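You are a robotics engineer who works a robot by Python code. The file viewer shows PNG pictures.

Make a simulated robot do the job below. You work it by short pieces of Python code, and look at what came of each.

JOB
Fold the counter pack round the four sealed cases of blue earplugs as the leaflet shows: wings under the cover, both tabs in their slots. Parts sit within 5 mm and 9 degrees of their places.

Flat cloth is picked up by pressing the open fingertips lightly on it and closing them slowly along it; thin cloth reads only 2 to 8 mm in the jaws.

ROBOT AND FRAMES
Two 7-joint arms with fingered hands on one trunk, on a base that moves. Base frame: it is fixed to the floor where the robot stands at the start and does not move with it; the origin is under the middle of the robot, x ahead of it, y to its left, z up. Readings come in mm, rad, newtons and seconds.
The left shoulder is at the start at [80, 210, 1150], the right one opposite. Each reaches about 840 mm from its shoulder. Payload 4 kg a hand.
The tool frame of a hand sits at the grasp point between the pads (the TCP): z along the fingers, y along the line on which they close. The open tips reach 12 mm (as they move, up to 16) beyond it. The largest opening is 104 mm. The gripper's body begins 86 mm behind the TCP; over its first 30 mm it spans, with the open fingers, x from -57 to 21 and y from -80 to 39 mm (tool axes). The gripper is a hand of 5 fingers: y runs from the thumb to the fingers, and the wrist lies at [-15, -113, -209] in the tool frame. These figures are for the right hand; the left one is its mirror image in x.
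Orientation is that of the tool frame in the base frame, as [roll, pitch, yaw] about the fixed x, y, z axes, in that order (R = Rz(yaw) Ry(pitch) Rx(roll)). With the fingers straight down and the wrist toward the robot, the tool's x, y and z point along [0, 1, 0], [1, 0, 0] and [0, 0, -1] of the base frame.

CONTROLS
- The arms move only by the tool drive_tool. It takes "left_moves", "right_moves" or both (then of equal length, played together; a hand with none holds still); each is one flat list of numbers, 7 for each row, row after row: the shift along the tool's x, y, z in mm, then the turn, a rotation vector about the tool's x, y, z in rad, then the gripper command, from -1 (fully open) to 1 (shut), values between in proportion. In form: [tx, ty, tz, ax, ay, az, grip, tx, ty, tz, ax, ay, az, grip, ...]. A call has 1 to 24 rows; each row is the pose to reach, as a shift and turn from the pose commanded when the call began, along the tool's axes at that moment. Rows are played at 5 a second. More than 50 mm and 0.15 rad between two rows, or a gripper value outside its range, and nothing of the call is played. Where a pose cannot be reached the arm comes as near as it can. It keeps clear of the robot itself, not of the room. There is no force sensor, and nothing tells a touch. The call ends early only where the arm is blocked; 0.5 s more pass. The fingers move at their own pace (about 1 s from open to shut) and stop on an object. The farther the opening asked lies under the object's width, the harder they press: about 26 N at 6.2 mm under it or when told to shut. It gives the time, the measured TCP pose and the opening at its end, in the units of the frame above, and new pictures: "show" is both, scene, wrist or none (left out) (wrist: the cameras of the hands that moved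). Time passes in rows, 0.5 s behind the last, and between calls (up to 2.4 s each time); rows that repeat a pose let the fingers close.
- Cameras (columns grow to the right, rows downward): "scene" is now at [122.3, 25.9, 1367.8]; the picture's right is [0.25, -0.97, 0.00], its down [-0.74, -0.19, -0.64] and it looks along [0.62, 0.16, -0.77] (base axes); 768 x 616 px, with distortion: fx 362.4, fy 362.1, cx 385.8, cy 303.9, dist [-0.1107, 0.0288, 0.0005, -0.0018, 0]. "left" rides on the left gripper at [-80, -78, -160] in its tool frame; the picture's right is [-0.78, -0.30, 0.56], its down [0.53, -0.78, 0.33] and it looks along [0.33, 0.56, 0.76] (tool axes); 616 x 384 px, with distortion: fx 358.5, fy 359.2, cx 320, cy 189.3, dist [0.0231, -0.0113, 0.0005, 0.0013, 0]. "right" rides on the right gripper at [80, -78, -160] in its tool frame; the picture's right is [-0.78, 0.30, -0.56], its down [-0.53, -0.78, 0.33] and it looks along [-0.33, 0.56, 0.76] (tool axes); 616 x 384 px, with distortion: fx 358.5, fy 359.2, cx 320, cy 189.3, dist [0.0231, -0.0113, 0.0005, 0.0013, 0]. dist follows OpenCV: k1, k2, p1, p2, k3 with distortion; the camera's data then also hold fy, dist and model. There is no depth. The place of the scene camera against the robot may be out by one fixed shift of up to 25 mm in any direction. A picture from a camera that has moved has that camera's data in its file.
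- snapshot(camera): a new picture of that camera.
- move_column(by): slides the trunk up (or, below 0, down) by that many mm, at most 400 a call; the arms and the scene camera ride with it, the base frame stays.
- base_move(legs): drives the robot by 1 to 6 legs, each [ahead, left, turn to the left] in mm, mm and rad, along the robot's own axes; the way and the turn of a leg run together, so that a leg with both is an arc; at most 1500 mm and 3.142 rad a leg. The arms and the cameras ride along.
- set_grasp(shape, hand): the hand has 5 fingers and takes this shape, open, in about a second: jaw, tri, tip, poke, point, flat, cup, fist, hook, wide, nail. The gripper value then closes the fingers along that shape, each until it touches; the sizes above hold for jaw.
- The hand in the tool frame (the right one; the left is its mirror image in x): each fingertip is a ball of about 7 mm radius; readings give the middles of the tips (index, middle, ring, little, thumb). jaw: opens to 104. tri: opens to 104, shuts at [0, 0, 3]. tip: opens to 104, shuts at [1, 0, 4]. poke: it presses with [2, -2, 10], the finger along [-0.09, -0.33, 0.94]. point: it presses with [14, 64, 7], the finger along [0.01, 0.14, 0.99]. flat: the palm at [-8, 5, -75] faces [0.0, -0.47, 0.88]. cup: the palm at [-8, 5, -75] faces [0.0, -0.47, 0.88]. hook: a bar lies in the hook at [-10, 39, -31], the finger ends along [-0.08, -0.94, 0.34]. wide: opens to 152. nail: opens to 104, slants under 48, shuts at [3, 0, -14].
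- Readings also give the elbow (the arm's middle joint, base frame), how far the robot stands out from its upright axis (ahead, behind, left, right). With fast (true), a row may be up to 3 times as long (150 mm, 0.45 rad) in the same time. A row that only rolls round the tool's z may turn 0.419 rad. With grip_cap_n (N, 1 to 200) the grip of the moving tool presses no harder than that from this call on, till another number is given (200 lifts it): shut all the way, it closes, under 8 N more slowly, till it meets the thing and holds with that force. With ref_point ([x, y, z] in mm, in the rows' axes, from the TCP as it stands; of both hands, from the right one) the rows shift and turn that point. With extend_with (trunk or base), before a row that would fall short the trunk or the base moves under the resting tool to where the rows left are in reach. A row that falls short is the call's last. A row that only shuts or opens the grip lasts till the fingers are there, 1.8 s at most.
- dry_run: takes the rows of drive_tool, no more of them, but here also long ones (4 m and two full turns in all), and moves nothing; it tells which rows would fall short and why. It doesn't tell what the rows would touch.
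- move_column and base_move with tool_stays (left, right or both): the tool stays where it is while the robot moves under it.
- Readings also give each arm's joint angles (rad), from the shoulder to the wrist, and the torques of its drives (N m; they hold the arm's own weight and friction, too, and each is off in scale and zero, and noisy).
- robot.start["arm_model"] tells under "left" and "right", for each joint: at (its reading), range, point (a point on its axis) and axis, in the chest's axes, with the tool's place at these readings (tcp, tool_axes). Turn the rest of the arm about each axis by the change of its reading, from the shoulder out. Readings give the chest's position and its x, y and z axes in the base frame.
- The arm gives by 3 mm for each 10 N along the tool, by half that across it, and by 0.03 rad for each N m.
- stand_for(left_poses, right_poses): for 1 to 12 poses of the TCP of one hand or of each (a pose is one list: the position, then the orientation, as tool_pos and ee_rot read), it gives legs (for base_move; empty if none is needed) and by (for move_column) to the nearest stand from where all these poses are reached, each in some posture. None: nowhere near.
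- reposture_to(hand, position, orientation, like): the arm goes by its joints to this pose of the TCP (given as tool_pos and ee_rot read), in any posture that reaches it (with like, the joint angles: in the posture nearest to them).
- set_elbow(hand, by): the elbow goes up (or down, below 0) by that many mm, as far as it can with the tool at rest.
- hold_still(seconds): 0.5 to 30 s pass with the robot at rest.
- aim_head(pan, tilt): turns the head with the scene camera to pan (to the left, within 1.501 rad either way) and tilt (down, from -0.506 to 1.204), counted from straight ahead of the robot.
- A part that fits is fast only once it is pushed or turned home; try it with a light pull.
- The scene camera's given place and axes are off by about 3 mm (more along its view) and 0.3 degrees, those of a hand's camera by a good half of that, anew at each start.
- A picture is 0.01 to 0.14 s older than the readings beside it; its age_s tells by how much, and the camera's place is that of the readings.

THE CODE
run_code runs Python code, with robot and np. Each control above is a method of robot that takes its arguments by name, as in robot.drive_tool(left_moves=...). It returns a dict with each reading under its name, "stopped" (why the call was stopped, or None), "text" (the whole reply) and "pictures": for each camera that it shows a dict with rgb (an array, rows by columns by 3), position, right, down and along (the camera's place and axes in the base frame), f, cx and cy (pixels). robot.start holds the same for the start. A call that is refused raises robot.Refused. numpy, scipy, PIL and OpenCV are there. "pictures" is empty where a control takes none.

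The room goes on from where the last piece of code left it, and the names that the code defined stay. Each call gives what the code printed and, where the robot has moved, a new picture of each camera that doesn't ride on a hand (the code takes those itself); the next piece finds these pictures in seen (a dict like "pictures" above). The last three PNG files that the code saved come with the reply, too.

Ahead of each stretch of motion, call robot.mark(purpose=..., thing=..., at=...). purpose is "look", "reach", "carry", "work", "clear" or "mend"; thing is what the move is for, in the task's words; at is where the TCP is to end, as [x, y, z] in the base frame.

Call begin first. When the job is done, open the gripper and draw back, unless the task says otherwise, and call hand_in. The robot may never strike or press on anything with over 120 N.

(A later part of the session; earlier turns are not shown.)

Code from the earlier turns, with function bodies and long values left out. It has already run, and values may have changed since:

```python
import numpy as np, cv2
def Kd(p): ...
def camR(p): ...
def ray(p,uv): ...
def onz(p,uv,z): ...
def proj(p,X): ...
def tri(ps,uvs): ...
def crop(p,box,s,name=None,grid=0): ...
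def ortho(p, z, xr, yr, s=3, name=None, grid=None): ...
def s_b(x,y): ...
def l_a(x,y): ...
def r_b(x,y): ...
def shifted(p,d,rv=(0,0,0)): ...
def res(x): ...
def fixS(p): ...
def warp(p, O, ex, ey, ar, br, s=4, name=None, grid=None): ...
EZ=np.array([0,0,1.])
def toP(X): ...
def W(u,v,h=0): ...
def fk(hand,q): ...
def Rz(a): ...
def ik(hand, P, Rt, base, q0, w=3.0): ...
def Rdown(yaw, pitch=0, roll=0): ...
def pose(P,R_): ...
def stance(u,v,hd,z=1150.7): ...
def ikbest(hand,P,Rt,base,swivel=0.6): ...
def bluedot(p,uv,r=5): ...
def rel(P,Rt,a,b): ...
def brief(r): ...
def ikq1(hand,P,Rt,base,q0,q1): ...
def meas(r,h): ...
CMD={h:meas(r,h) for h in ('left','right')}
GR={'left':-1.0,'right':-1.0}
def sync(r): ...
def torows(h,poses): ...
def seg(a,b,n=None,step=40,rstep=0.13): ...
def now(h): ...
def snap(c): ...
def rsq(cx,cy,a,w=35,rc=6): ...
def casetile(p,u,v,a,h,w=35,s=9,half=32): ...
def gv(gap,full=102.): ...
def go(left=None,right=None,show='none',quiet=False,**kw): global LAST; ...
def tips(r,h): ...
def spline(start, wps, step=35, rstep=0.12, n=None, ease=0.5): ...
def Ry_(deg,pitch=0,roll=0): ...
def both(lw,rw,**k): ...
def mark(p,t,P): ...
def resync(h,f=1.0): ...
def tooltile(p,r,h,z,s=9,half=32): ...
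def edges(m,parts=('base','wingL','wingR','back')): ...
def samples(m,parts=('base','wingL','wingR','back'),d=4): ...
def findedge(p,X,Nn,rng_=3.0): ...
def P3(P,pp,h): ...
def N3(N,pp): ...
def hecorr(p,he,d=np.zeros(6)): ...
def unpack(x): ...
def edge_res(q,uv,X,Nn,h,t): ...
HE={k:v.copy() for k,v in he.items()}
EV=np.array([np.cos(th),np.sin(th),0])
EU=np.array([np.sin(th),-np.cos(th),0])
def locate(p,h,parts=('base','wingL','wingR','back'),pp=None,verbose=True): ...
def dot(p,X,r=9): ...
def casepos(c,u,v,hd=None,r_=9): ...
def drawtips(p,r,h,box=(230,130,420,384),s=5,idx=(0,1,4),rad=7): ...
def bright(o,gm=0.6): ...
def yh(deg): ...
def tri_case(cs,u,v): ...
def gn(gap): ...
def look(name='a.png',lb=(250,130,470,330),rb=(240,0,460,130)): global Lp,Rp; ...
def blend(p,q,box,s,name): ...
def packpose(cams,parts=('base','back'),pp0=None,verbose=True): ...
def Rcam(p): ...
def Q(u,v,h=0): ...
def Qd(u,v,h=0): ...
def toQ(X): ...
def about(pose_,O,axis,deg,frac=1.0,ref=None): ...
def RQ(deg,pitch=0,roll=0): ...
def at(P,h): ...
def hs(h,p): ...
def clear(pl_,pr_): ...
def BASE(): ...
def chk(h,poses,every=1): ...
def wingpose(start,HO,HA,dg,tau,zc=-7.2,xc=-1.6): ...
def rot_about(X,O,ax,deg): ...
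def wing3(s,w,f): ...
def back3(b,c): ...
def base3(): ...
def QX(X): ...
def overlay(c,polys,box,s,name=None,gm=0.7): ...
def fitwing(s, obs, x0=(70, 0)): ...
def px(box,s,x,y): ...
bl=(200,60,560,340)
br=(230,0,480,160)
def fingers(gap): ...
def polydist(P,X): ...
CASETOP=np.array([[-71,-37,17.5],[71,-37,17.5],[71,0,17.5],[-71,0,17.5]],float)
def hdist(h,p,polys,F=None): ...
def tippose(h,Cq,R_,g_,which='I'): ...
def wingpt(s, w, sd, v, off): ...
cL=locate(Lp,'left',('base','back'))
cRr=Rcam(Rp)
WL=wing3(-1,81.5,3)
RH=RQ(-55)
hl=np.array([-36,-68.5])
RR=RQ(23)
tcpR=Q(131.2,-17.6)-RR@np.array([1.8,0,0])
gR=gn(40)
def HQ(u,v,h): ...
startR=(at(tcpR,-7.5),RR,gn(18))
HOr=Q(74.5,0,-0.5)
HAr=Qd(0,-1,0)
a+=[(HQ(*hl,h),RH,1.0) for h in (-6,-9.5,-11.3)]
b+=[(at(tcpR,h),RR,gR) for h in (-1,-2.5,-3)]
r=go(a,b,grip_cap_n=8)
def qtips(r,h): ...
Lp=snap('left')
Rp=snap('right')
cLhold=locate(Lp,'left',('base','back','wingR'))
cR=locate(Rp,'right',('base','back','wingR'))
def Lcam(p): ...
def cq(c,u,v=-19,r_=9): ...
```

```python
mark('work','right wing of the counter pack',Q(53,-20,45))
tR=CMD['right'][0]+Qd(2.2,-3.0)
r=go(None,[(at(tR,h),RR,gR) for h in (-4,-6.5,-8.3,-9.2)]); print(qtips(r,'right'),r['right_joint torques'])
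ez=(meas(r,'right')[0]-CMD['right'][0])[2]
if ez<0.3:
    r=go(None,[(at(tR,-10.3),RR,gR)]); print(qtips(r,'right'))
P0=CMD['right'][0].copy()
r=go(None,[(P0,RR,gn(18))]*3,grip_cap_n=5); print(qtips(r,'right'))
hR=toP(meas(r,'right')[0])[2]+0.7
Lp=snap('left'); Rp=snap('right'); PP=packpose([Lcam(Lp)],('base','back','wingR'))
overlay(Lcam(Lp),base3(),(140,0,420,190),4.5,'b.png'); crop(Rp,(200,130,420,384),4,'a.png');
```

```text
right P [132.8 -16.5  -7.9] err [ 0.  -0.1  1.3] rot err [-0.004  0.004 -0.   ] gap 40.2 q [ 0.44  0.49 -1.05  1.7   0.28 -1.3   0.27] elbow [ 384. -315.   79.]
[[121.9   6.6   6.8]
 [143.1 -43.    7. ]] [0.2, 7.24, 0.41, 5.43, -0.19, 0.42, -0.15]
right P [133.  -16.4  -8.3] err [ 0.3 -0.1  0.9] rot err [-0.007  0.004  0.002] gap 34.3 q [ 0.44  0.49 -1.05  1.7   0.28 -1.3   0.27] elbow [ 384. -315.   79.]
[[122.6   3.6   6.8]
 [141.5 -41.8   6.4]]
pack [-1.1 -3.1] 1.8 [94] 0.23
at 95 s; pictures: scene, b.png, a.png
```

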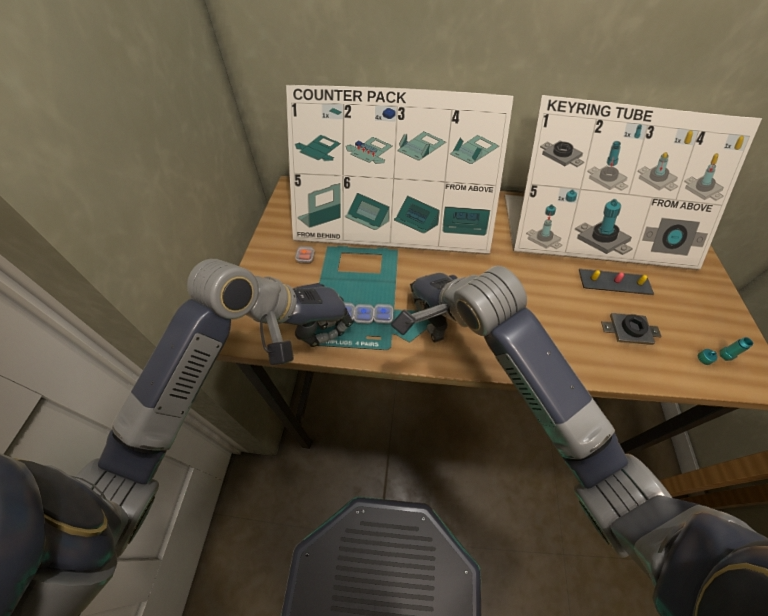

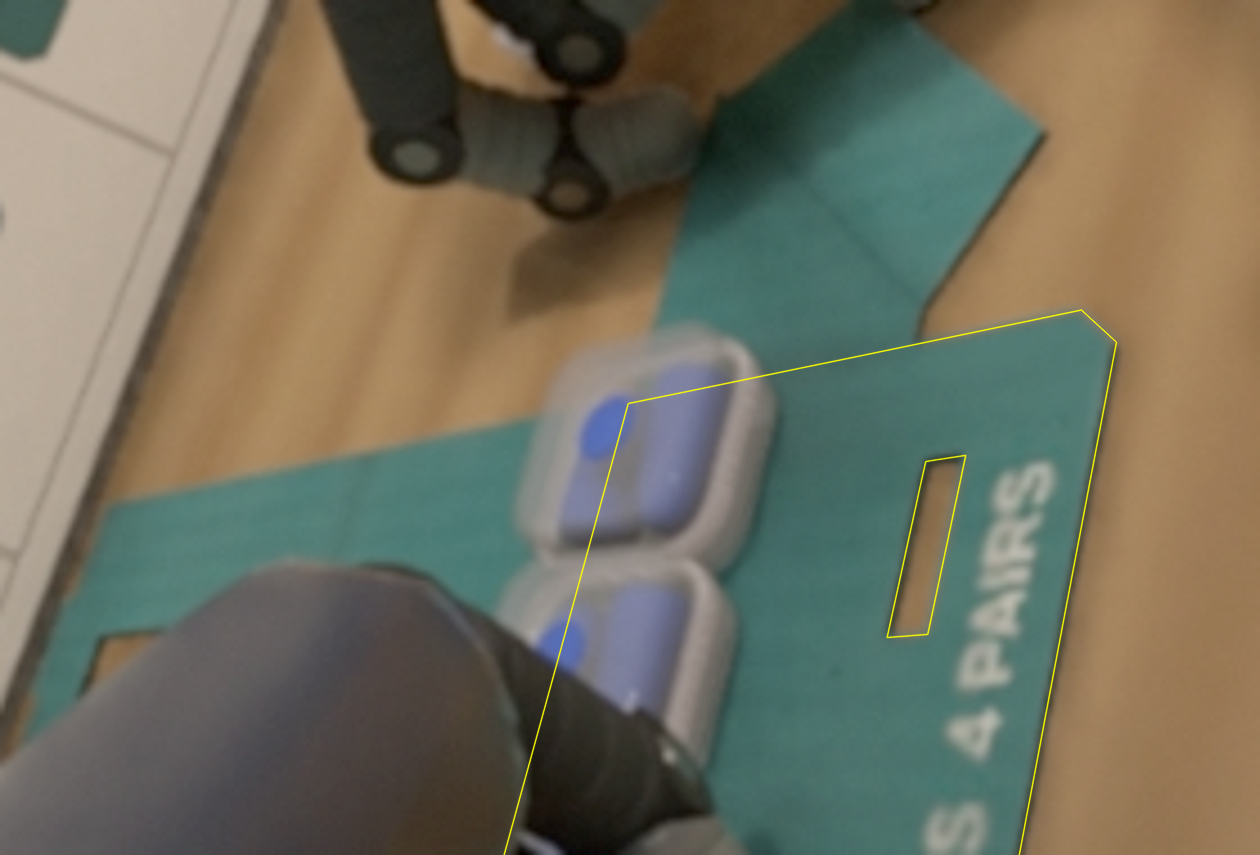

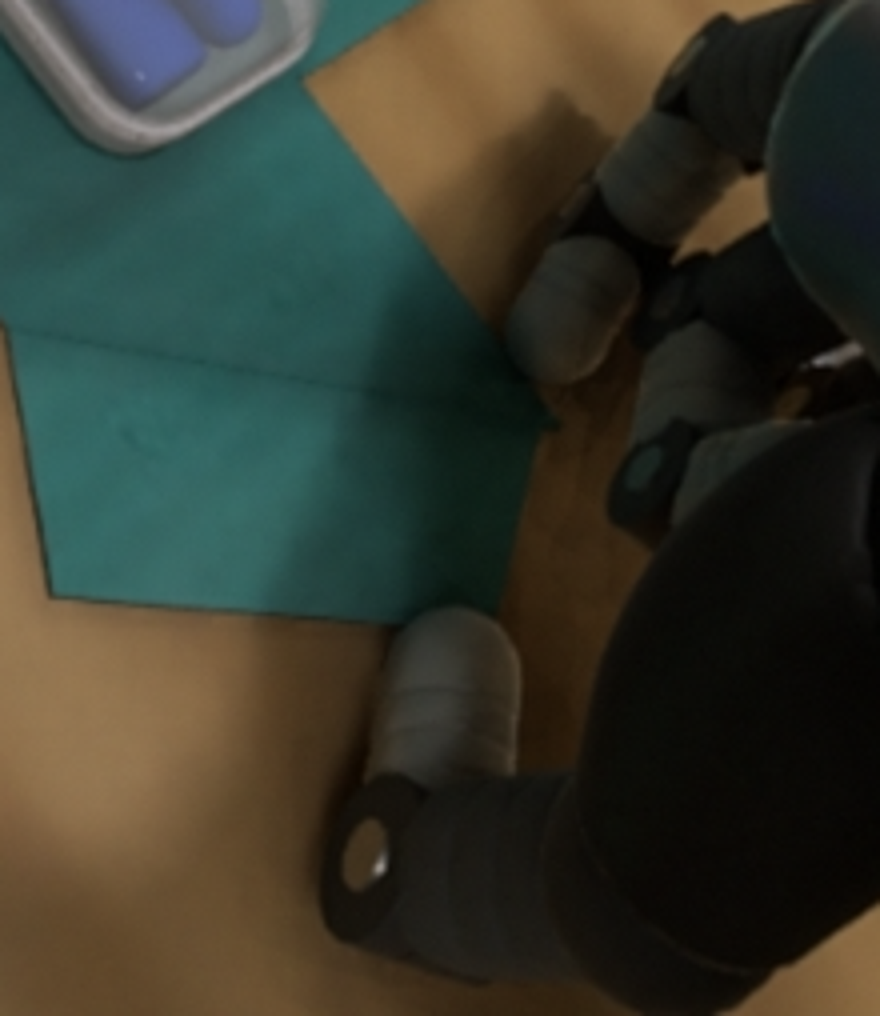

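```python
startR=(at(P0,hR),RR,gn(18)); HOr=Q(74.5,0,-0.5); HAr=Qd(0,-1,0)
def wpR(dg,ta): return wingpose(startR,HOr,HAr,dg,ta,xc=1.3)
r=go(None,[wpR(dg,ta) for dg,ta in ((1,0),(4,0),(9,0),(16,1),(24,5),(32,11),(40,19),(48,27),(55,34))]); print(qtips(r,'right'))
Lp=snap('left'); Rp=snap('right'); PP=packpose([Lcam(Lp)],('base','back')); cR=locate(Rp,'right',('base','back'))
bl=(140,0,420,190); br=(60,20,420,340)
overlay(Lcam(Lp),base3()+list(wing3(1,55,0)),bl,4.5,'b.png'); overlay(cR,base3()+list(wing3(1,55,0)),br,3.3,'a.png');
```

```text
right P [109.6 -18.7  40.8] err [-1.3 -0.   0.1] rot err [0.002 0.003 0.002] gap 32.3 q [-0.04  0.9  -0.94  1.39  0.3  -1.84  0.48] elbow [ 315. -199.  154.]
[[ 98.1   4.3  45.2]
 [108.7 -39.   62. ]]
pack [-1.1 -3.1] 1.75 [76] 0.26
locate n 79 d [-0.4 -1.9 -0.2] [0.4 0.3 1.8] rms 0.25
at 97 s; pictures: scene, b.png, a.png
```

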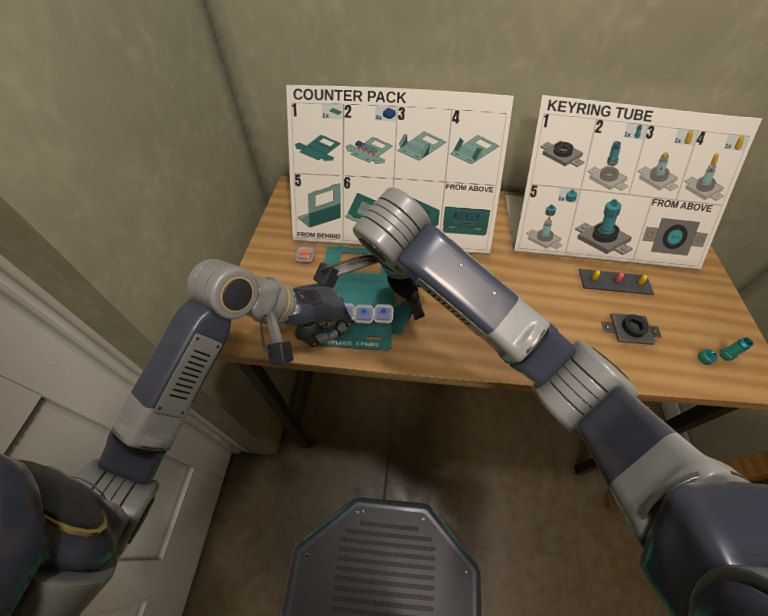

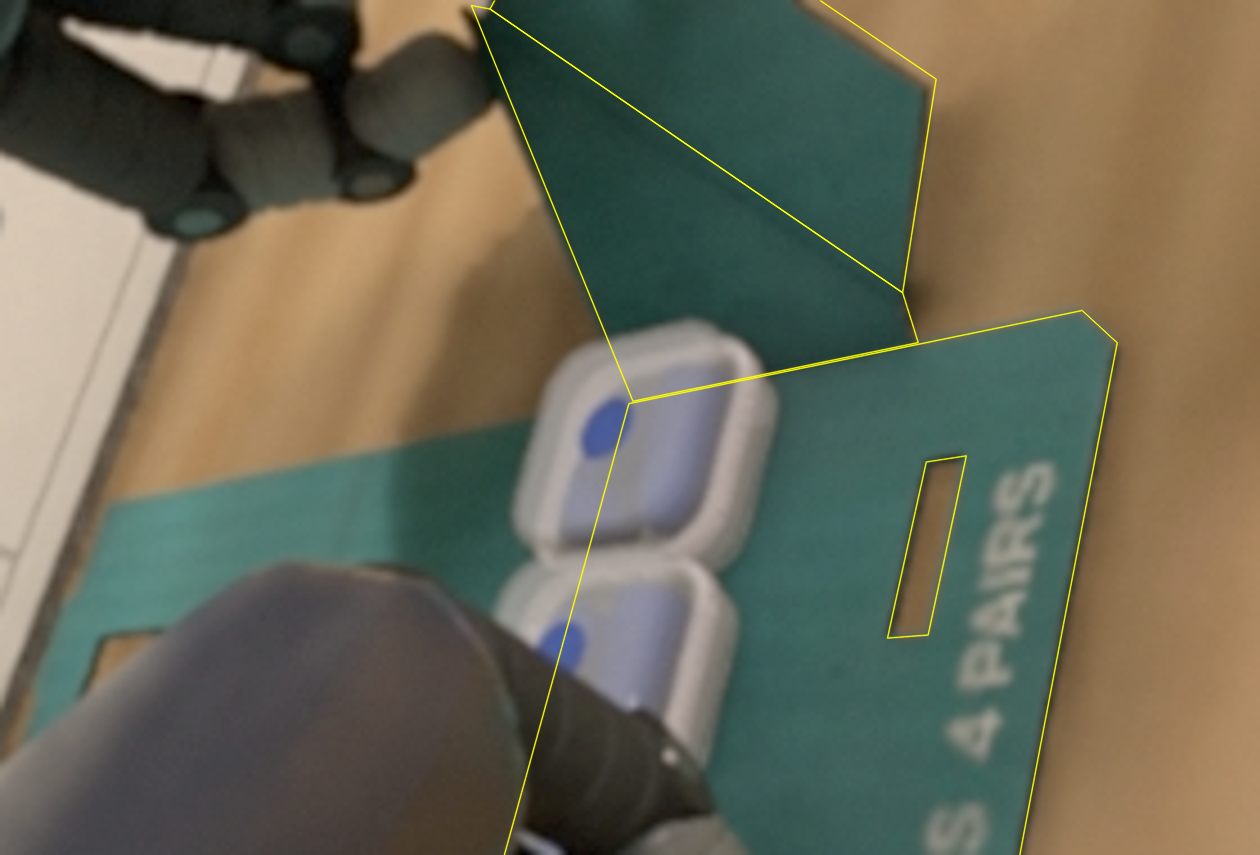

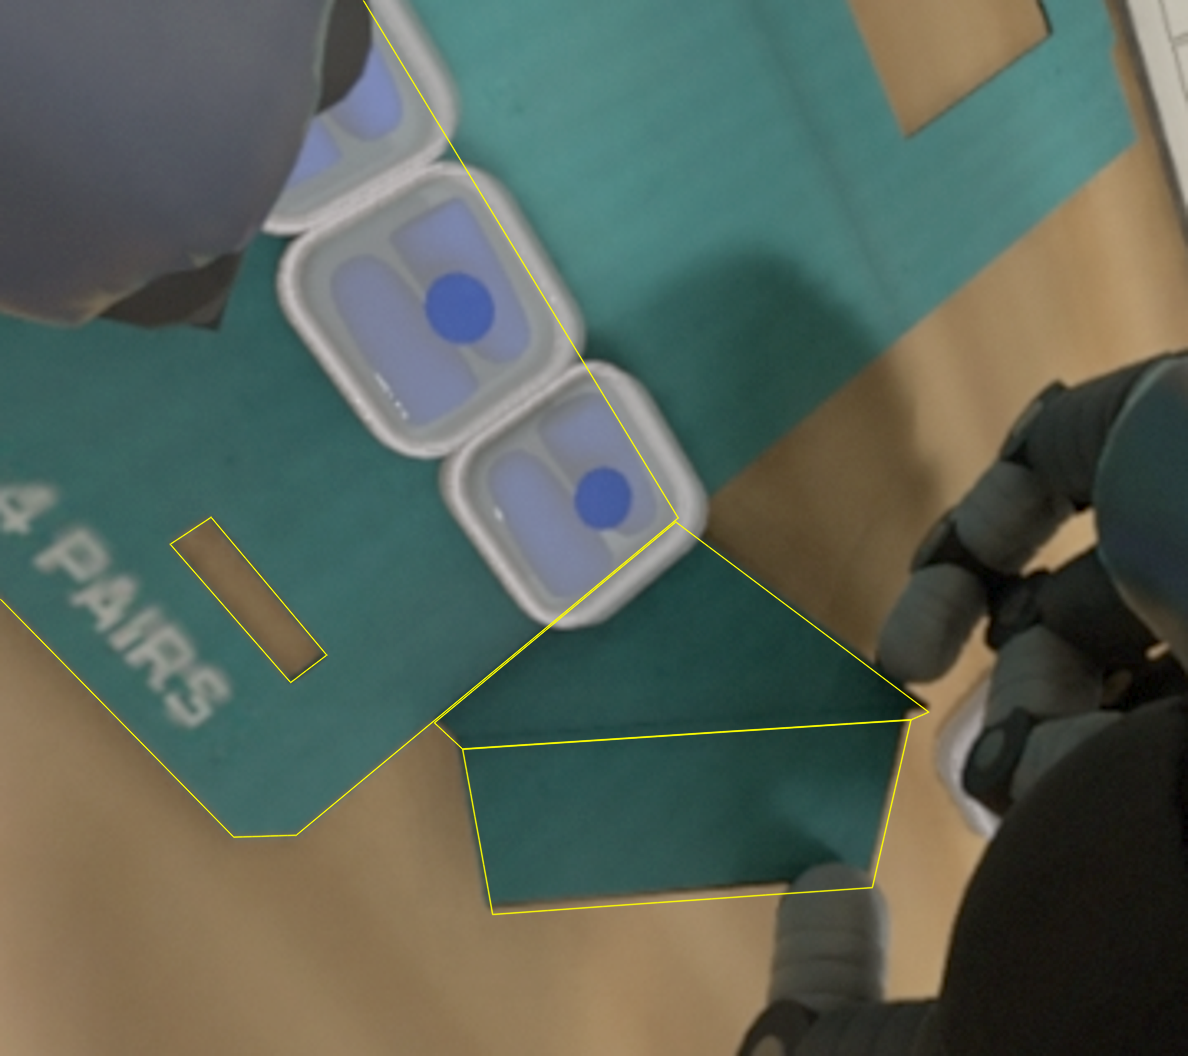

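```python
pl_=[wpR(dg,ta) for dg,ta in ((62,42),(70,51),(78,60),(86,68),(94,76),(101,83),(107,89),(111,93),(112.5,94.5))]
print([clear(now('left'),p)[0] for p in pl_])
r=go(None,pl_+[pl_[-1]]*12); print(qtips(r,'right'))
Lp=snap('left'); Rp=snap('right'); PP=packpose([Lcam(Lp)],('base','back')); cR=locate(Rp,'right',('base','back'))
overlay(Lcam(Lp),base3()+list(wing3(1,114,0)),bl,4.5,'b.png'); overlay(cR,base3()+list(wing3(1,114,0)),br,3.3,'a.png');
print(cq(cR,50,-16),cq(cR,15))
```

```text
[31, 29, 28, 24, 20, 18, 16, 15, 15]
right P [ 53.7 -23.4  48.1] err [-1.4 -1.2  1.3] rot err [ 0.001  0.006 -0.008] gap 29.9 q [-0.32  1.04 -0.8   1.06  0.29 -1.95  0.85] elbow [ 246. -189.  180.]
[[ 51.3   3.2  51.5]
 [ 45.  -37.6  69.4]]
pack [-0.7 -3.4] 1.3 [76] 0.23
locate n 75 d [-0.5 -0.3  0.3] [0.7 0.3 1.7] rms 0.23
[ 49.2 -15.7] [ 14.1 -18.5]
at 102 s; pictures: scene, b.png, a.png
```

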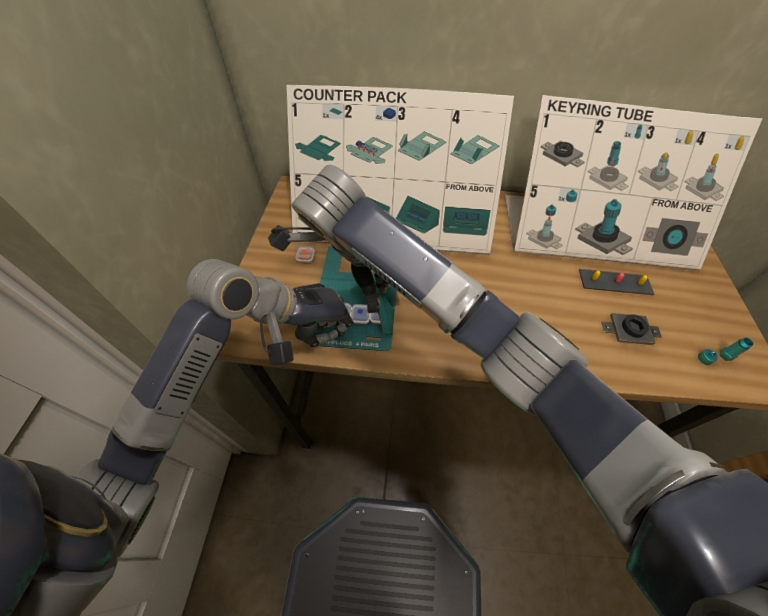

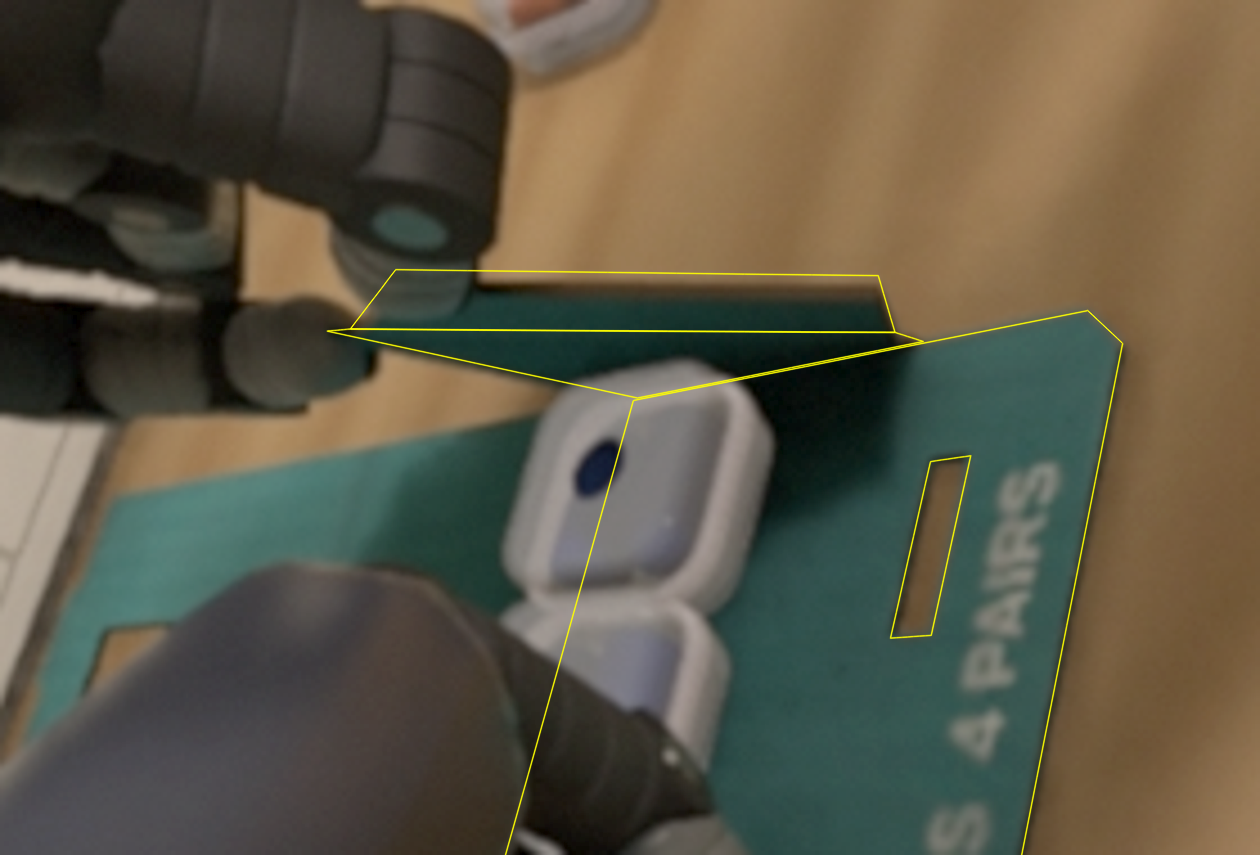

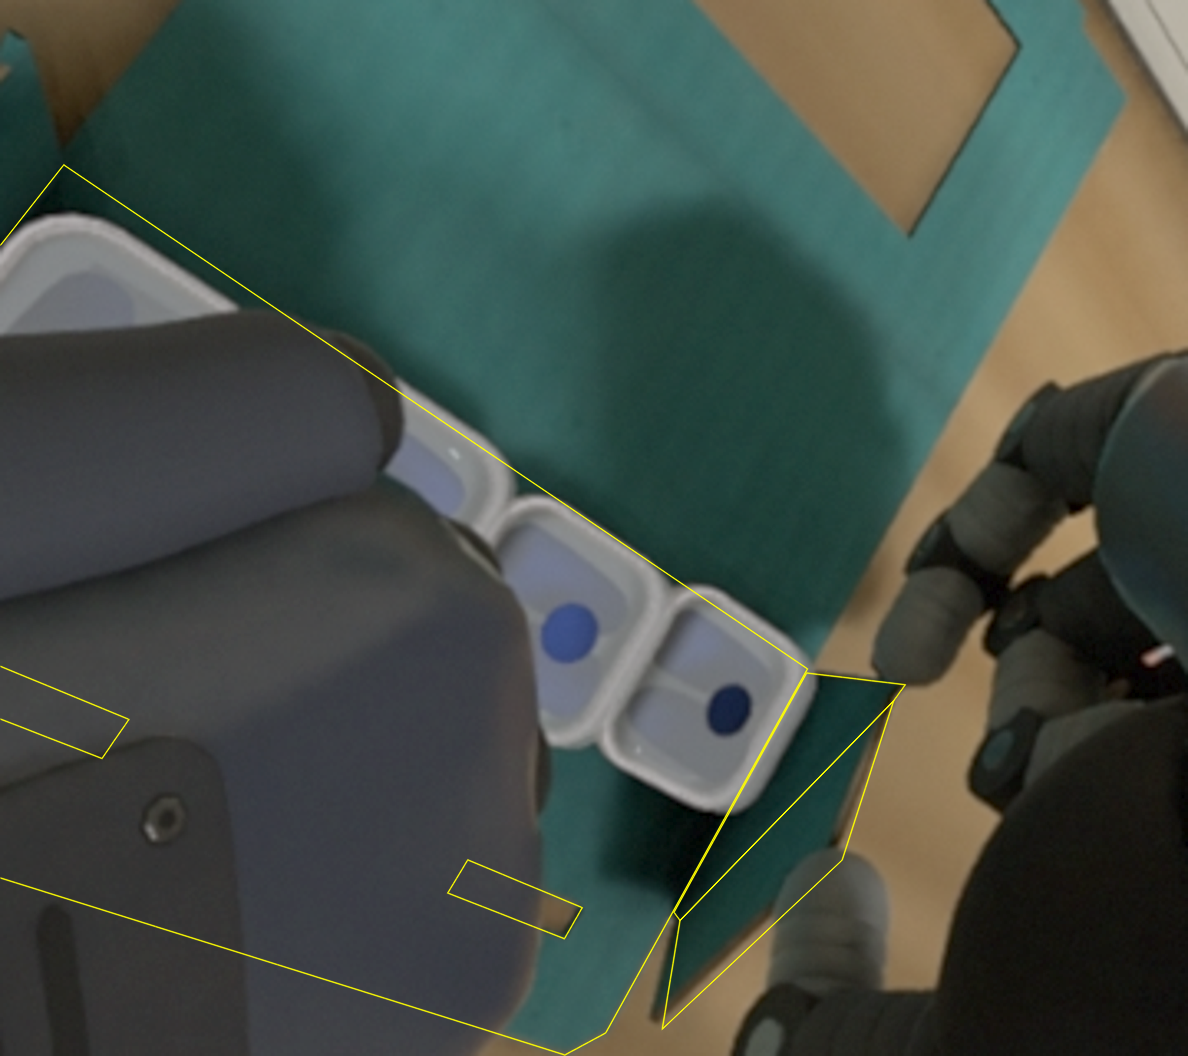

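```python
r=go(None,[wpR(dg,ta) for dg,ta in ((108,90),(100,83),(91,75),(84,69),(81,67))],quiet=True)
mark('reach','right wing flap',Q(83,-20,50))
r=robot.set_grasp(shape='tip',hand='right'); GR['right']=-1; LAST=r; print(r['right_fingertips'],r['right_finger_gap'])
Lp=snap('left'); Rp=snap('right'); PP=packpose([Lcam(Lp)],('base','back')); cR=locate(Rp,'right',('base','back'))
overlay(Lcam(Lp),base3()+list(wing3(1,81,3)),bl,4.5,'b.png'); overlay(cR,base3()+list(wing3(1,81,3)),br,3.3,'a.png');
```

```text
[[-0.2, 56.6, 2.6], [-9.4, -3.8, -47.9], [-24.1, -6.0, -58.3], [-36.6, -8.2, -63.8], [0.3, -58.1, 1.9]] 97.1
pack [-0.6 -3.4] 1.27 [75] 0.25
locate n 82 d [-0.2 -0.2 -0. ] [ 0.7 -0.6  0.8] rms 0.19
at 105 s; pictures: scene, b.png, a.png
```

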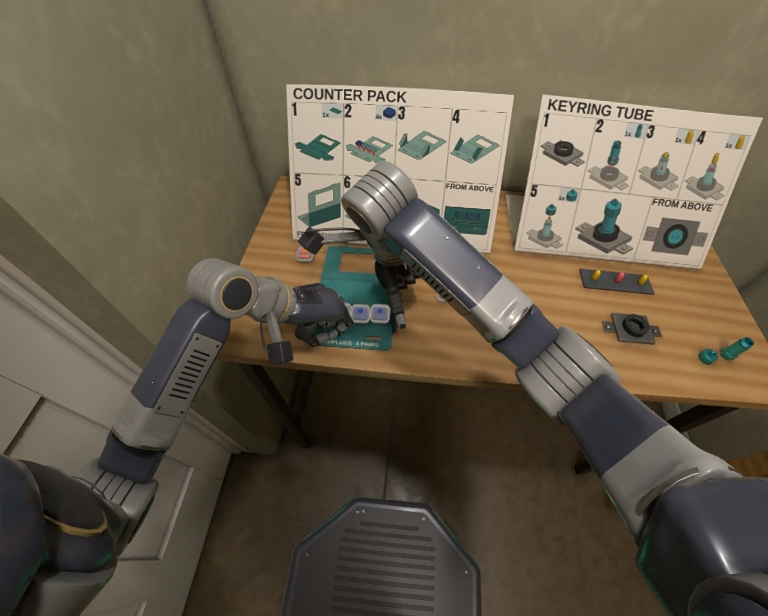

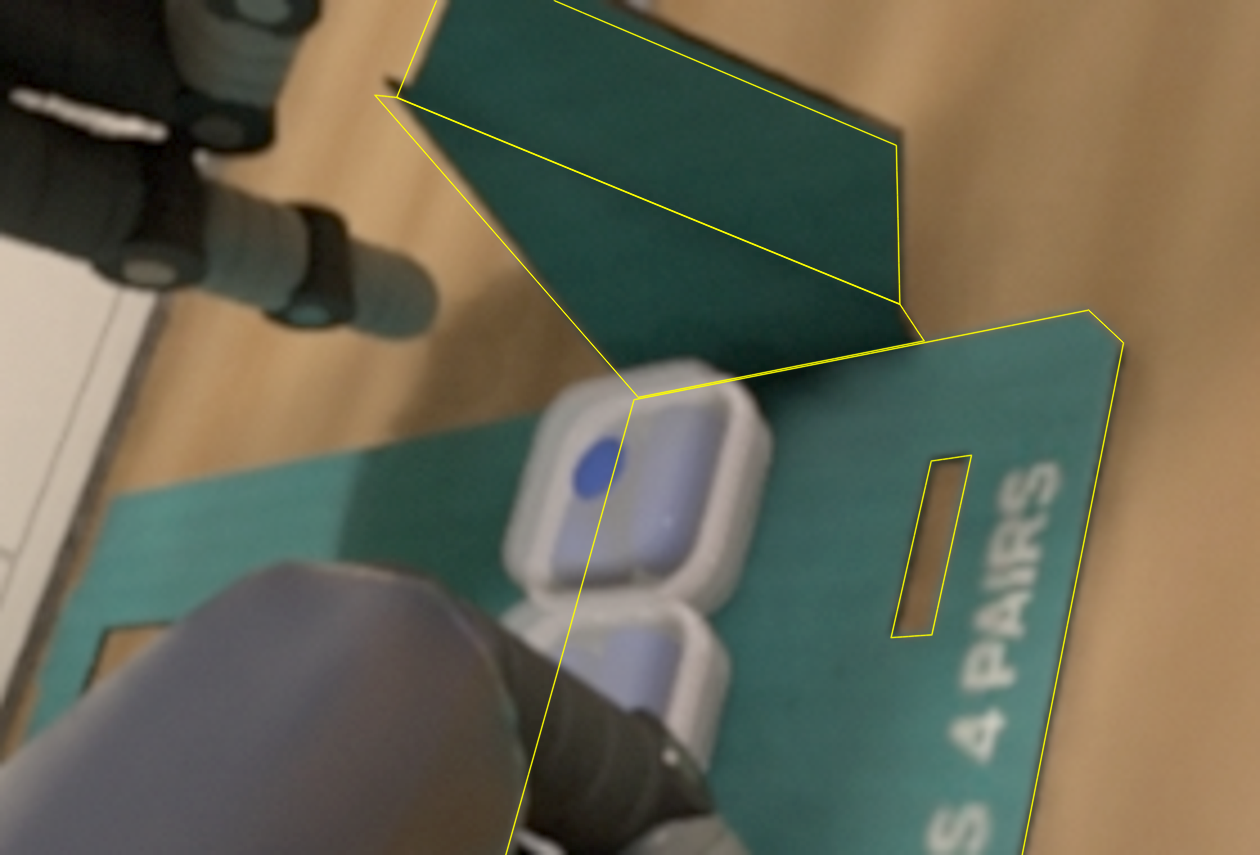

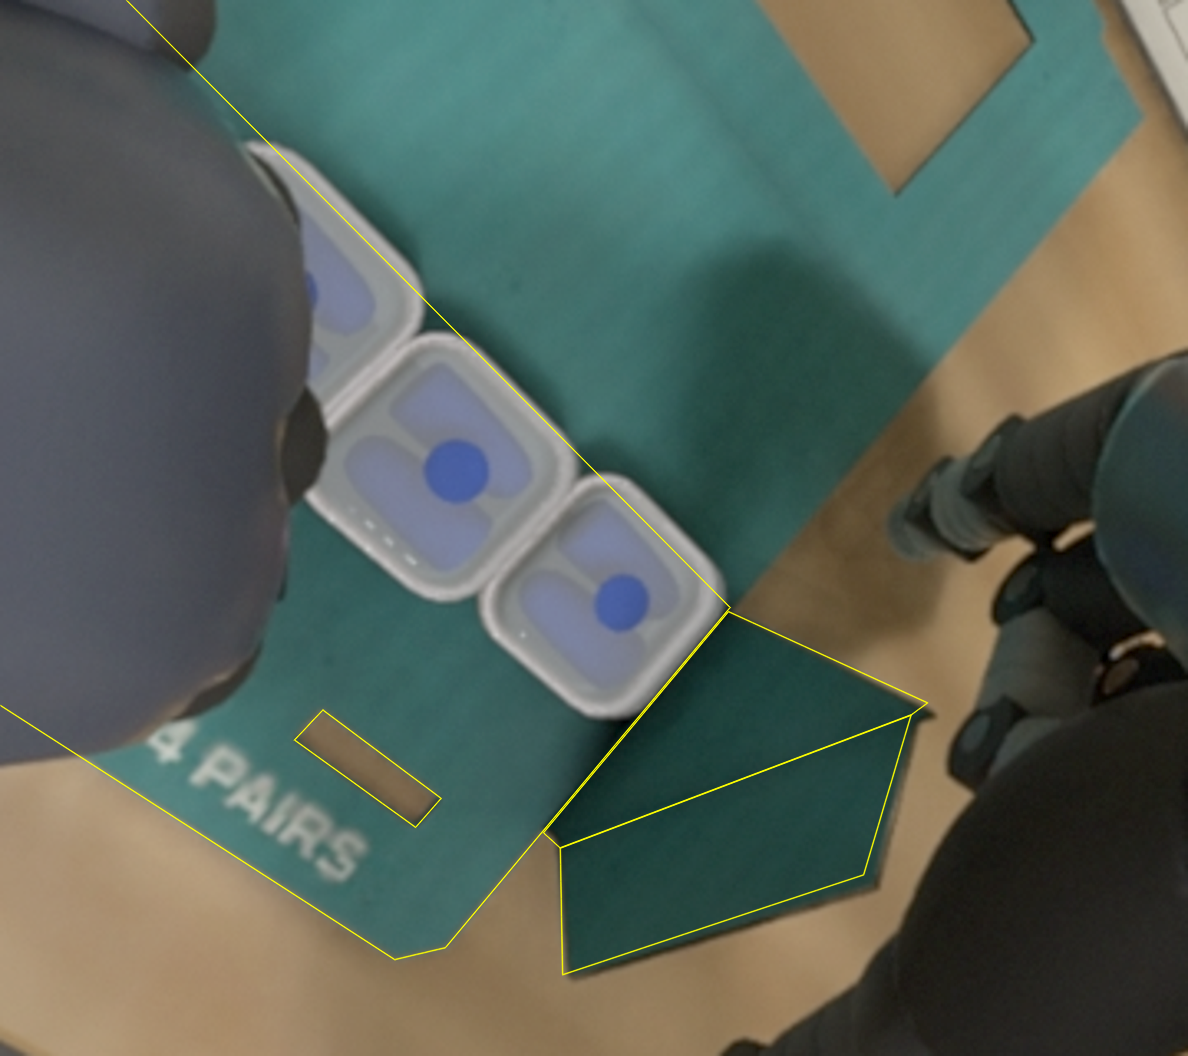

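```python
print(fitwing(1,[(Lcam(Lp),'W',1,px(bl,4.5,387,77)),(Lcam(Lp),'F',2,px(bl,4.5,903,134)),(cR,'W',1,px(br,3.3,935,714)),(cR,'F',1,px(br,3.3,877,886)),(cR,'F',2,px(br,3.3,570,978))]))
def tipF(gap):
    y=gap/2+7; F=fingers(gap)
    I=np.array([[0.5,y,3.5,7],[2,y+(10 if y<40 else 3),-10,7.5],[4,min(y+22,57),-35,8.5],[5,40,-80,10]]); T=np.array([[0.3,-y,2.3,8],[0,-min(y+14,62),-18,9],[0,-52,-50,13],[0,-50,-75,22]])
    for k,X in (('I',I),('T',T)): F[k]=np.concatenate([np.linspace(X[i],X[i+1],4) for i in range(len(X)-1)])
    return F
def unit(v): v=np.array(v,float); return v/np.linalg.norm(v)
def flappinch(s,w,f,si=39,al=25,lean=0.15,g_=1.0):
    Wg,F=wing3(s,w,f); ei=unit(Wg[1]-Wg[0]); Pi=Wg[0]+ei*si; et=unit(F[2]-F[1]); Pt=F[1]+et*(al-8.8)
    a=np.radians(w); nw=np.array([s*np.sin(a),0,-np.cos(a)]); nf=unit(np.cross(F[1]-F[0],F[3]-F[0]))*s; 
    Pi=Pi+0.7*nw; Pt=Pt+0.7*nf
    d=unit(Pi-Pt); Ci=Pi+7*unit(d-ei*(d@ei)); Ct=Pt-8*unit(d-et*(d@et))
    y=unit(Ci-Ct); zp=np.array([-s*lean,0,-1.]); z=unit(zp-y*(zp@y)); M=np.c_[np.cross(y,z),y,z]
    B_=np.c_[Qd(1,0),Qd(0,1),EZ]; Rw=B_@M
    return (QX((Ci+Ct)/2)[0]-Rw@np.array([0.4*s,0,3.0]),Rw,g_),np.linalg.norm(Ci-Ct)-14,(np.degrees(np.arcsin(abs(d@ei))),np.degrees(np.arcsin(abs(d@et)))),nf
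def casegap(s,w,f,u0,v0):
    F=wing3(s,w,f)[1]; P=np.concatenate([np.linspace(F[1],F[2],40),np.linspace(F[2],F[3],10)]); c_=np.array([u0,v0,8.75]); q=np.abs(P-c_)-np.array([17.6-3,17.6-3,8.75-3])
    return round((np.linalg.norm(np.maximum(q,0),axis=1)-3).min(),1),round(F[2,2],1)
seq=[(79,2),(79,12),(78,24),(77,36),(76,48),(75,60),(74,72),(72,84),(70,95),(68,105),(67,112),(66,116)]
q=np.array(LAST['right_joint angles'])
for w,f in seq:
    p,gap,ang,nf=flappinch(1,w,f); q,e,pts=ik('right',p[0],p[1],BASE(),q,1.0)
    print(w,f,toQ(p[0]).round(),'y',(p[1][:,1]@np.c_[EU,EV,EZ]).round(2),'gap',round(gap),np.round(ang),'nf',nf.round(1),hdist('right',p,wing3(1,w,f),tipF(gap)),min(hdist('right',p,[CASETOP],tipF(gap)).values()),casegap(1,w,f,49.2,-15.7),clear(now('left'),p)[0],q[4:].round(2),round(e))
```

```text
(array([77.7,  3. ]), array([-0.4,  0.1, -0.7, -0.1,  0.3, -0. , -0.2,  0.4, -0.2,  0.3]))
79 2 [ 85. -18.  53.] y [-0.08  0.9  -0.43] gap 44 [26. 19.] nf [ 1.  -0.  -0.2] {'I': 0, 'T': 0, 'M': 19, 'R': 32, 'L': 48, 'B': 46} 17 (np.float64(23.0), np.float64(30.7)) 84 [ 0.5  -1.8   0.73] 0
79 12 [ 83. -18.  54.] y [ 0.03  0.89 -0.45] gap 44 [26. 19.] nf [ 1.  -0.1 -0. ] {'I': 0, 'T': 0, 'M': 19, 'R': 32, 'L': 48, 'B': 46} 17 (np.float64(23.0), np.float64(31.2)) 79 [ 0.47 -1.82  0.85] 0
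78 24 [ 81. -17.  53.] y [ 0.15  0.88 -0.45] gap 44 [25. 19.] nf [ 1.  -0.3  0.1] {'I': 0, 'T': 0, 'M': 18, 'R': 32, 'L': 48, 'B': 46} 18 (np.float64(23.1), np.float64(31.1)) 74 [ 0.43 -1.84  0.98] 0
77 36 [ 79. -17.  53.] y [ 0.27  0.85 -0.45] gap 43 [22. 19.] nf [ 0.9 -0.4  0.2] {'I': 0, 'T': 0, 'M': 18, 'R': 31, 'L': 47, 'B': 46} 18 (np.float64(23.2), np.float64(30.3)) 69 [ 0.38 -1.87  1.12] 0
76 48 [ 78. -16.  52.] y [ 0.39  0.81 -0.44] gap 42 [19. 20.] nf [ 0.8 -0.5  0.4] {'I': 0, 'T': 0, 'M': 17, 'R': 30, 'L': 46, 'B': 45} 19 (np.float64(23.2), np.float64(28.9)) 63 [ 0.33 -1.89  1.25] 0
75 60 [ 76. -14.  50.] y [ 0.5   0.76 -0.42] gap 40 [15. 21.] nf [ 0.6 -0.6  0.5] {'I': 0, 'T': 1, 'M': 17, 'R': 30, 'L': 46, 'B': 44} 19 (np.float64(22.4), np.float64(26.8)) 57 [ 0.27 -1.92  1.38] 0
74 72 [ 75. -13.  49.] y [ 0.6   0.7  -0.39] gap 39 [10. 22.] nf [ 0.5 -0.7  0.6] {'I': 0, 'T': 1, 'M': 16, 'R': 29, 'L': 45, 'B': 43} 20 (np.float64(20.6), np.float64(24.3)) 50 [ 0.21 -1.94  1.51] 0
72 84 [ 76. -11.  47.] y [ 0.69  0.63 -0.36] gap 37 [ 5. 23.] nf [ 0.3 -0.7  0.6] {'I': 0, 'T': 1, 'M': 15, 'R': 28, 'L': 44, 'B': 42} 20 (np.float64(15.9), np.float64(21.6)) 45 [ 0.16 -1.98  1.62] 0
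70 95 [76. -9. 45.] y [ 0.77  0.56 -0.32] gap 34 [ 1. 25.] nf [ 0.2 -0.7  0.7] {'I': 1, 'T': 1, 'M': 14, 'R': 27, 'L': 43, 'B': 42} 21 (np.float64(11.5), np.float64(18.9)) 41 [ 0.11 -2.01  1.72] 0
68 105 [77. -7. 43.] y [ 0.83  0.49 -0.28] gap 32 [ 7. 27.] nf [ 0.  -0.7  0.7] {'I': 1, 'T': 1, 'M': 14, 'R': 26, 'L': 42, 'B': 41} 22 (np.float64(7.3), np.float64(16.3)) 37 [ 0.33 -2.01  1.96] 0
67 112 [77. -6. 42.] y [ 0.87  0.44 -0.24] gap 30 [12. 28.] nf [-0.1 -0.7  0.8] {'I': 1, 'T': 1, 'M': 13, 'R': 26, 'L': 42, 'B': 41} 19 (np.float64(4.2), np.float64(14.2)) 34 [ 0.44 -2.01  2.09] 0
66 116 [78. -6. 41.] y [ 0.88  0.41 -0.23] gap 29 [15. 29.] nf [-0.1 -0.6  0.8] {'I': 1, 'T': 1, 'M': 13, 'R': 26, 'L': 41, 'B': 41} 18 (np.float64(2.6), np.float64(13.2)) 33 [ 0.49 -2.01  2.15] 0
at 105 s; pictures: none, as the robot has not moved
```

```python
def flappinch(s,w,f,si=40,al=25,zp=(-0.25,0.22,-1),g_=1.0):
    Wg,F=wing3(s,w,f); ei=unit(Wg[1]-Wg[0]); Pi=Wg[0]+ei*si; et=unit(F[2]-F[1]); Pt=F[1]+et*(al-8.8)
    a=np.radians(w); nw=np.array([s*np.sin(a),0,-np.cos(a)]); nf=unit(np.cross(F[1]-F[0],F[3]-F[0]))*s
    Pi=Pi+0.5*nw; Pt=Pt+0.5*nf
    d=unit(Pi-Pt); Ci=Pi+7*unit(d-ei*(d@ei)); Ct=Pt-8*unit(d-et*(d@et))
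    y=unit(Ci-Ct); zp=np.array([s*zp[0],zp[1],zp[2]],float); z=unit(zp-y*(zp@y)); M=np.c_[np.cross(y,z),y,z]
    Rw=np.c_[Qd(1,0),Qd(0,1),EZ]@M
    return (QX((Ci+Ct)/2)[0]-Rw@np.array([0.4*s,0,3.0]),Rw,g_),np.linalg.norm(Ci-Ct)-14
seq=[(78,3),(78,12),(78,24),(77,36),(76,48),(75,60),(74,72),(72,84),(71,95),(69,104),(68,109),(68,111)]
q=np.array(LAST['right_joint angles'])
for w,f in seq[::2]+seq[-1:]:
    p,gap=flappinch(1,w,f); q,e,pts=ik('right',p[0],p[1],BASE(),q,1.0)
    print(w,f,round(gap),hdist('right',p,wing3(1,w,f),tipF(gap)),min(hdist('right',p,[CASETOP],tipF(gap)).values()),clear(now('left'),p)[0],q[4:].round(2),round(e))
p0,gap0=flappinch(1,78,3,g_=gn(58))
ap=spline(now('right'),[p0],step=10); 
print([min(hdist('right',p,wing3(1,78,3),tipF((1-p[2])*52)).values()) for p in ap])
print(robot.dry_run(right_moves=torows('right',ap+[flappinch(1,w,f)[0] for w,f in seq]))['text'])
r=go(None,ap+[ap[-1]]); print(qtips(r,'right'),r['right_fingertips'][0],r['right_fingertips'][4])
Lp=snap('left'); Rp=snap('right'); cR=locate(Rp,'right',('base','back'))
bl=(100,0,420,200); br=(120,80,440,370)
overlay(Lcam(Lp),base3()+list(wing3(1,78,3)),bl,4,'b.png',0.55); overlay(cR,base3()+list(wing3(1,78,3)),br,3.5,'a.png',0.55);
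```

```text
78 3 44 {'I': 0, 'T': 0, 'M': 20, 'R': 33, 'L': 49, 'B': 47} 18 88 [ 0.53 -1.75  0.76] 0
78 24 43 {'I': 0, 'T': 0, 'M': 20, 'R': 34, 'L': 50, 'B': 47} 19 79 [ 0.44 -1.76  1.03] 0
76 48 41 {'I': 0, 'T': 0, 'M': 19, 'R': 33, 'L': 49, 'B': 46} 20 68 [ 0.29 -1.77  1.32] 0
74 72 38 {'I': 0, 'T': 0, 'M': 18, 'R': 32, 'L': 48, 'B': 45} 21 53 [ 0.11 -1.82  1.6 ] 0
71 95 34 {'I': 0, 'T': 0, 'M': 16, 'R': 30, 'L': 46, 'B': 44} 22 39 [-0.04 -1.9   1.84] 0
68 109 31 {'I': 1, 'T': 0, 'M': 15, 'R': 29, 'L': 44, 'B': 43} 20 33 [-0.11 -1.96  1.96] 0
68 111 30 {'I': 1, 'T': 0, 'M': 15, 'R': 29, 'L': 44, 'B': 43} 19 31 [-0.12 -1.97  1.98] 0
[16, 17, 16, 12, 9, 6]
every row is in reach
right fingertips at the last pose, as now bent (base frame): [[568.0, 204.0, 829.0], [516.0, 222.0, 886.0], [503.0, 210.0, 891.0], [493.0, 201.0, 894.0], [488.0, 282.0, 854.0]]
right P [ 84.1 -19.5  54.3] err [-1.8 -0.   0.7] rot err [-0.     0.006 -0.004] gap 62.9 q [ 0.01  0.77 -0.58  1.44  0.52 -1.75  0.74] elbow [ 322. -235.  119.]
[[ 82.   13.6  35.7]
 [ 85.  -54.5  68.3]] [-0.8, 36.5, 3.6] [0.9, -39.0, 2.9]
locate n 120 d [ 0.1 -0.1  0.5] [-2.3 -0.4  1.5] rms 0.27
at 106 s; pictures: scene, b.png, a.png
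```

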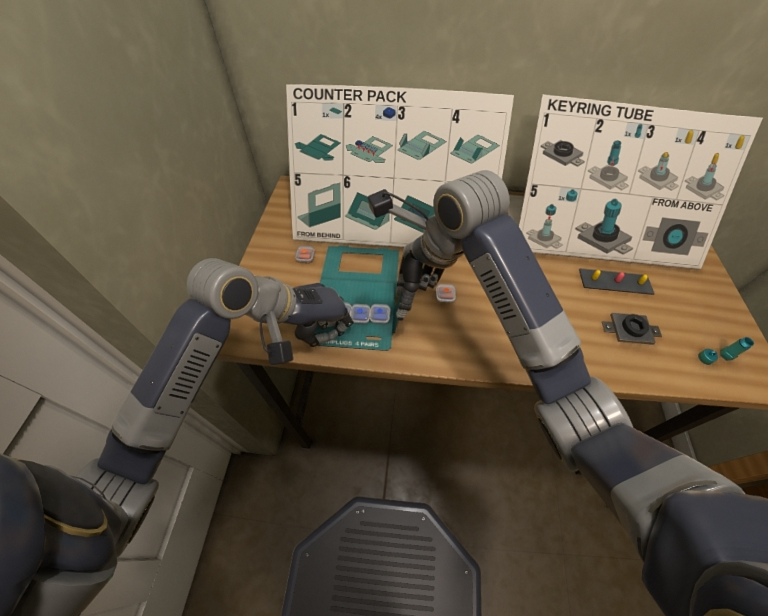

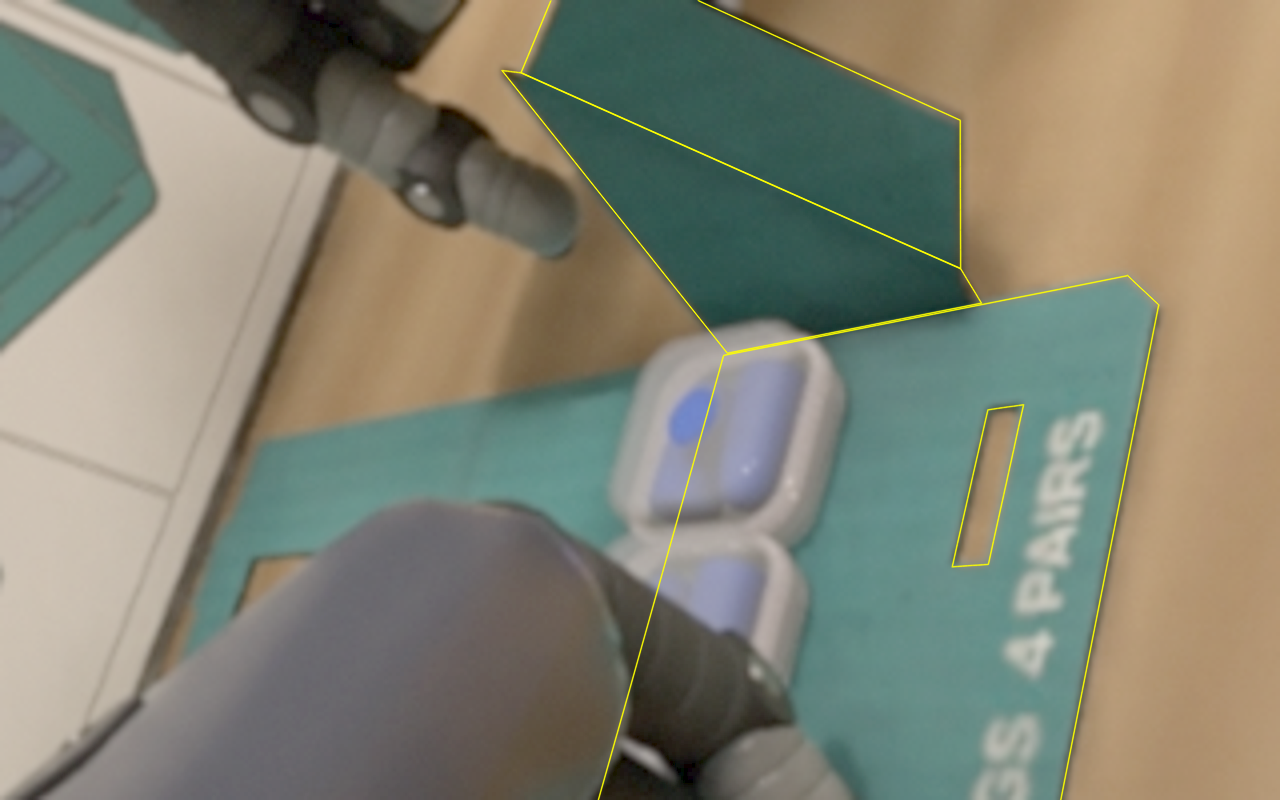

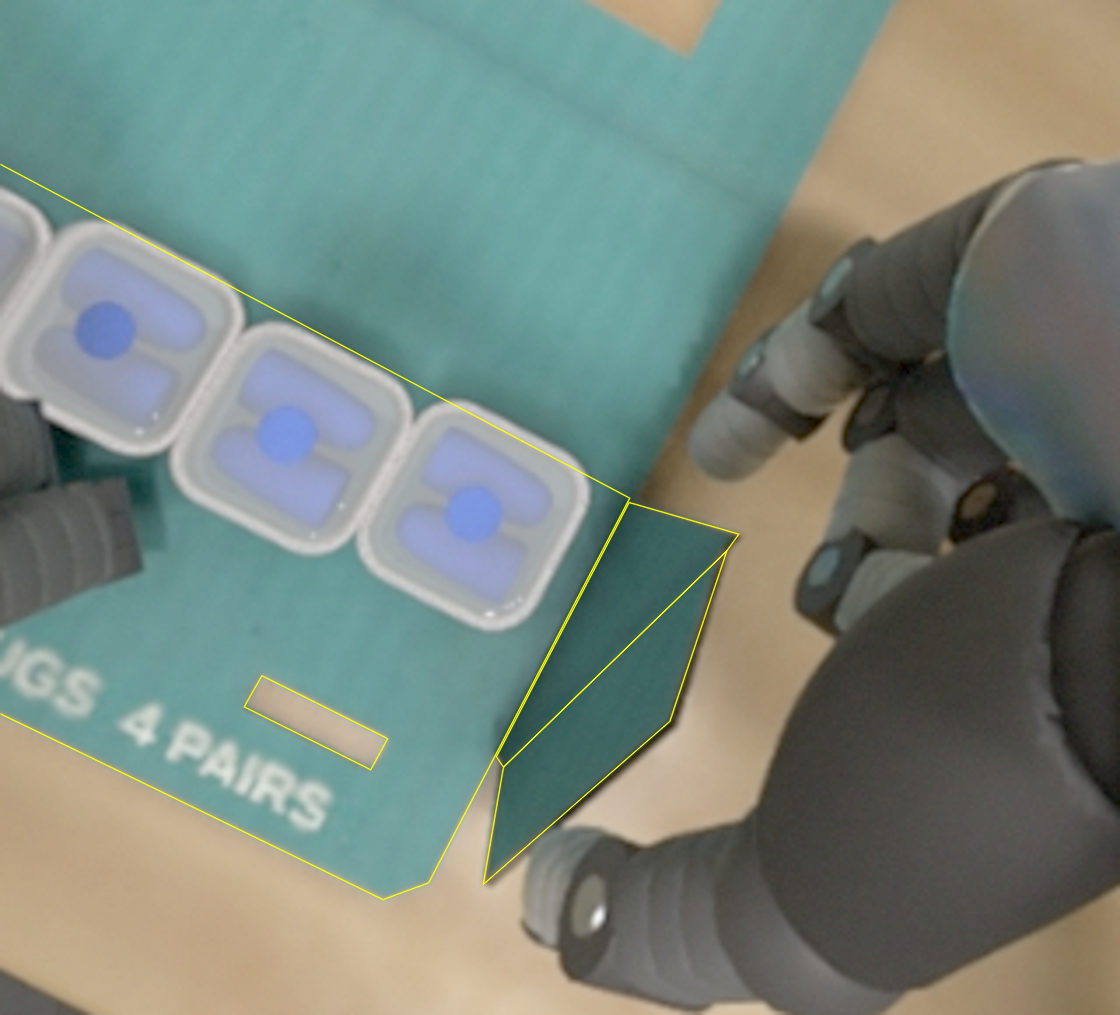

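```python
mark('work','right wing flap',flappinch(1,68,111)[0][0])
BI=Qd(1.6,0,-0.3)
def fp(s,w,f,bias,g_=None,**k):
    p,gap=flappinch(s,w,f,**k); return (p[0]+bias,p[1],gn(max(gap-16,0)) if g_ is None else g_)
p=fp(1,78,3,BI)
r=go(None,[(p[0],p[1],gn(52)),p,p],grip_cap_n=5); print(qtips(r,'right'))
if 38<r['right_finger_gap']<50:
    r=go(None,[fp(1,w,f,BI) for w,f in seq[1:6]]); print(qtips(r,'right'))
Lp=snap('left'); Rp=snap('right'); PP=packpose([Lcam(Lp)],('base','back')); cR=locate(Rp,'right',('base','back'))
overlay(Lcam(Lp),base3()+list(wing3(1,75,60)),bl,4,'b.png',0.55); overlay(cR,base3()+list(wing3(1,75,60)),br,3.5,'a.png',0.55);
```

```text
right P [ 87.2 -20.7  53. ] err [-0.3 -1.2 -0.3] rot err [-0.     0.005 -0.005] gap 29.5 q [ 0.02  0.77 -0.58  1.44  0.52 -1.75  0.74] elbow [ 327. -232.  119.]
[[ 84.2  -4.2  42. ]
 [ 88.1 -41.3  60.2]]
pack [-0.2 -3.7] 0.87 [72] 0.23
locate n 116 d [ 0.8 -0.3  0.2] [-1.4 -0.4  3.4] rms 0.21
at 108 s; pictures: scene, b.png, a.png
```

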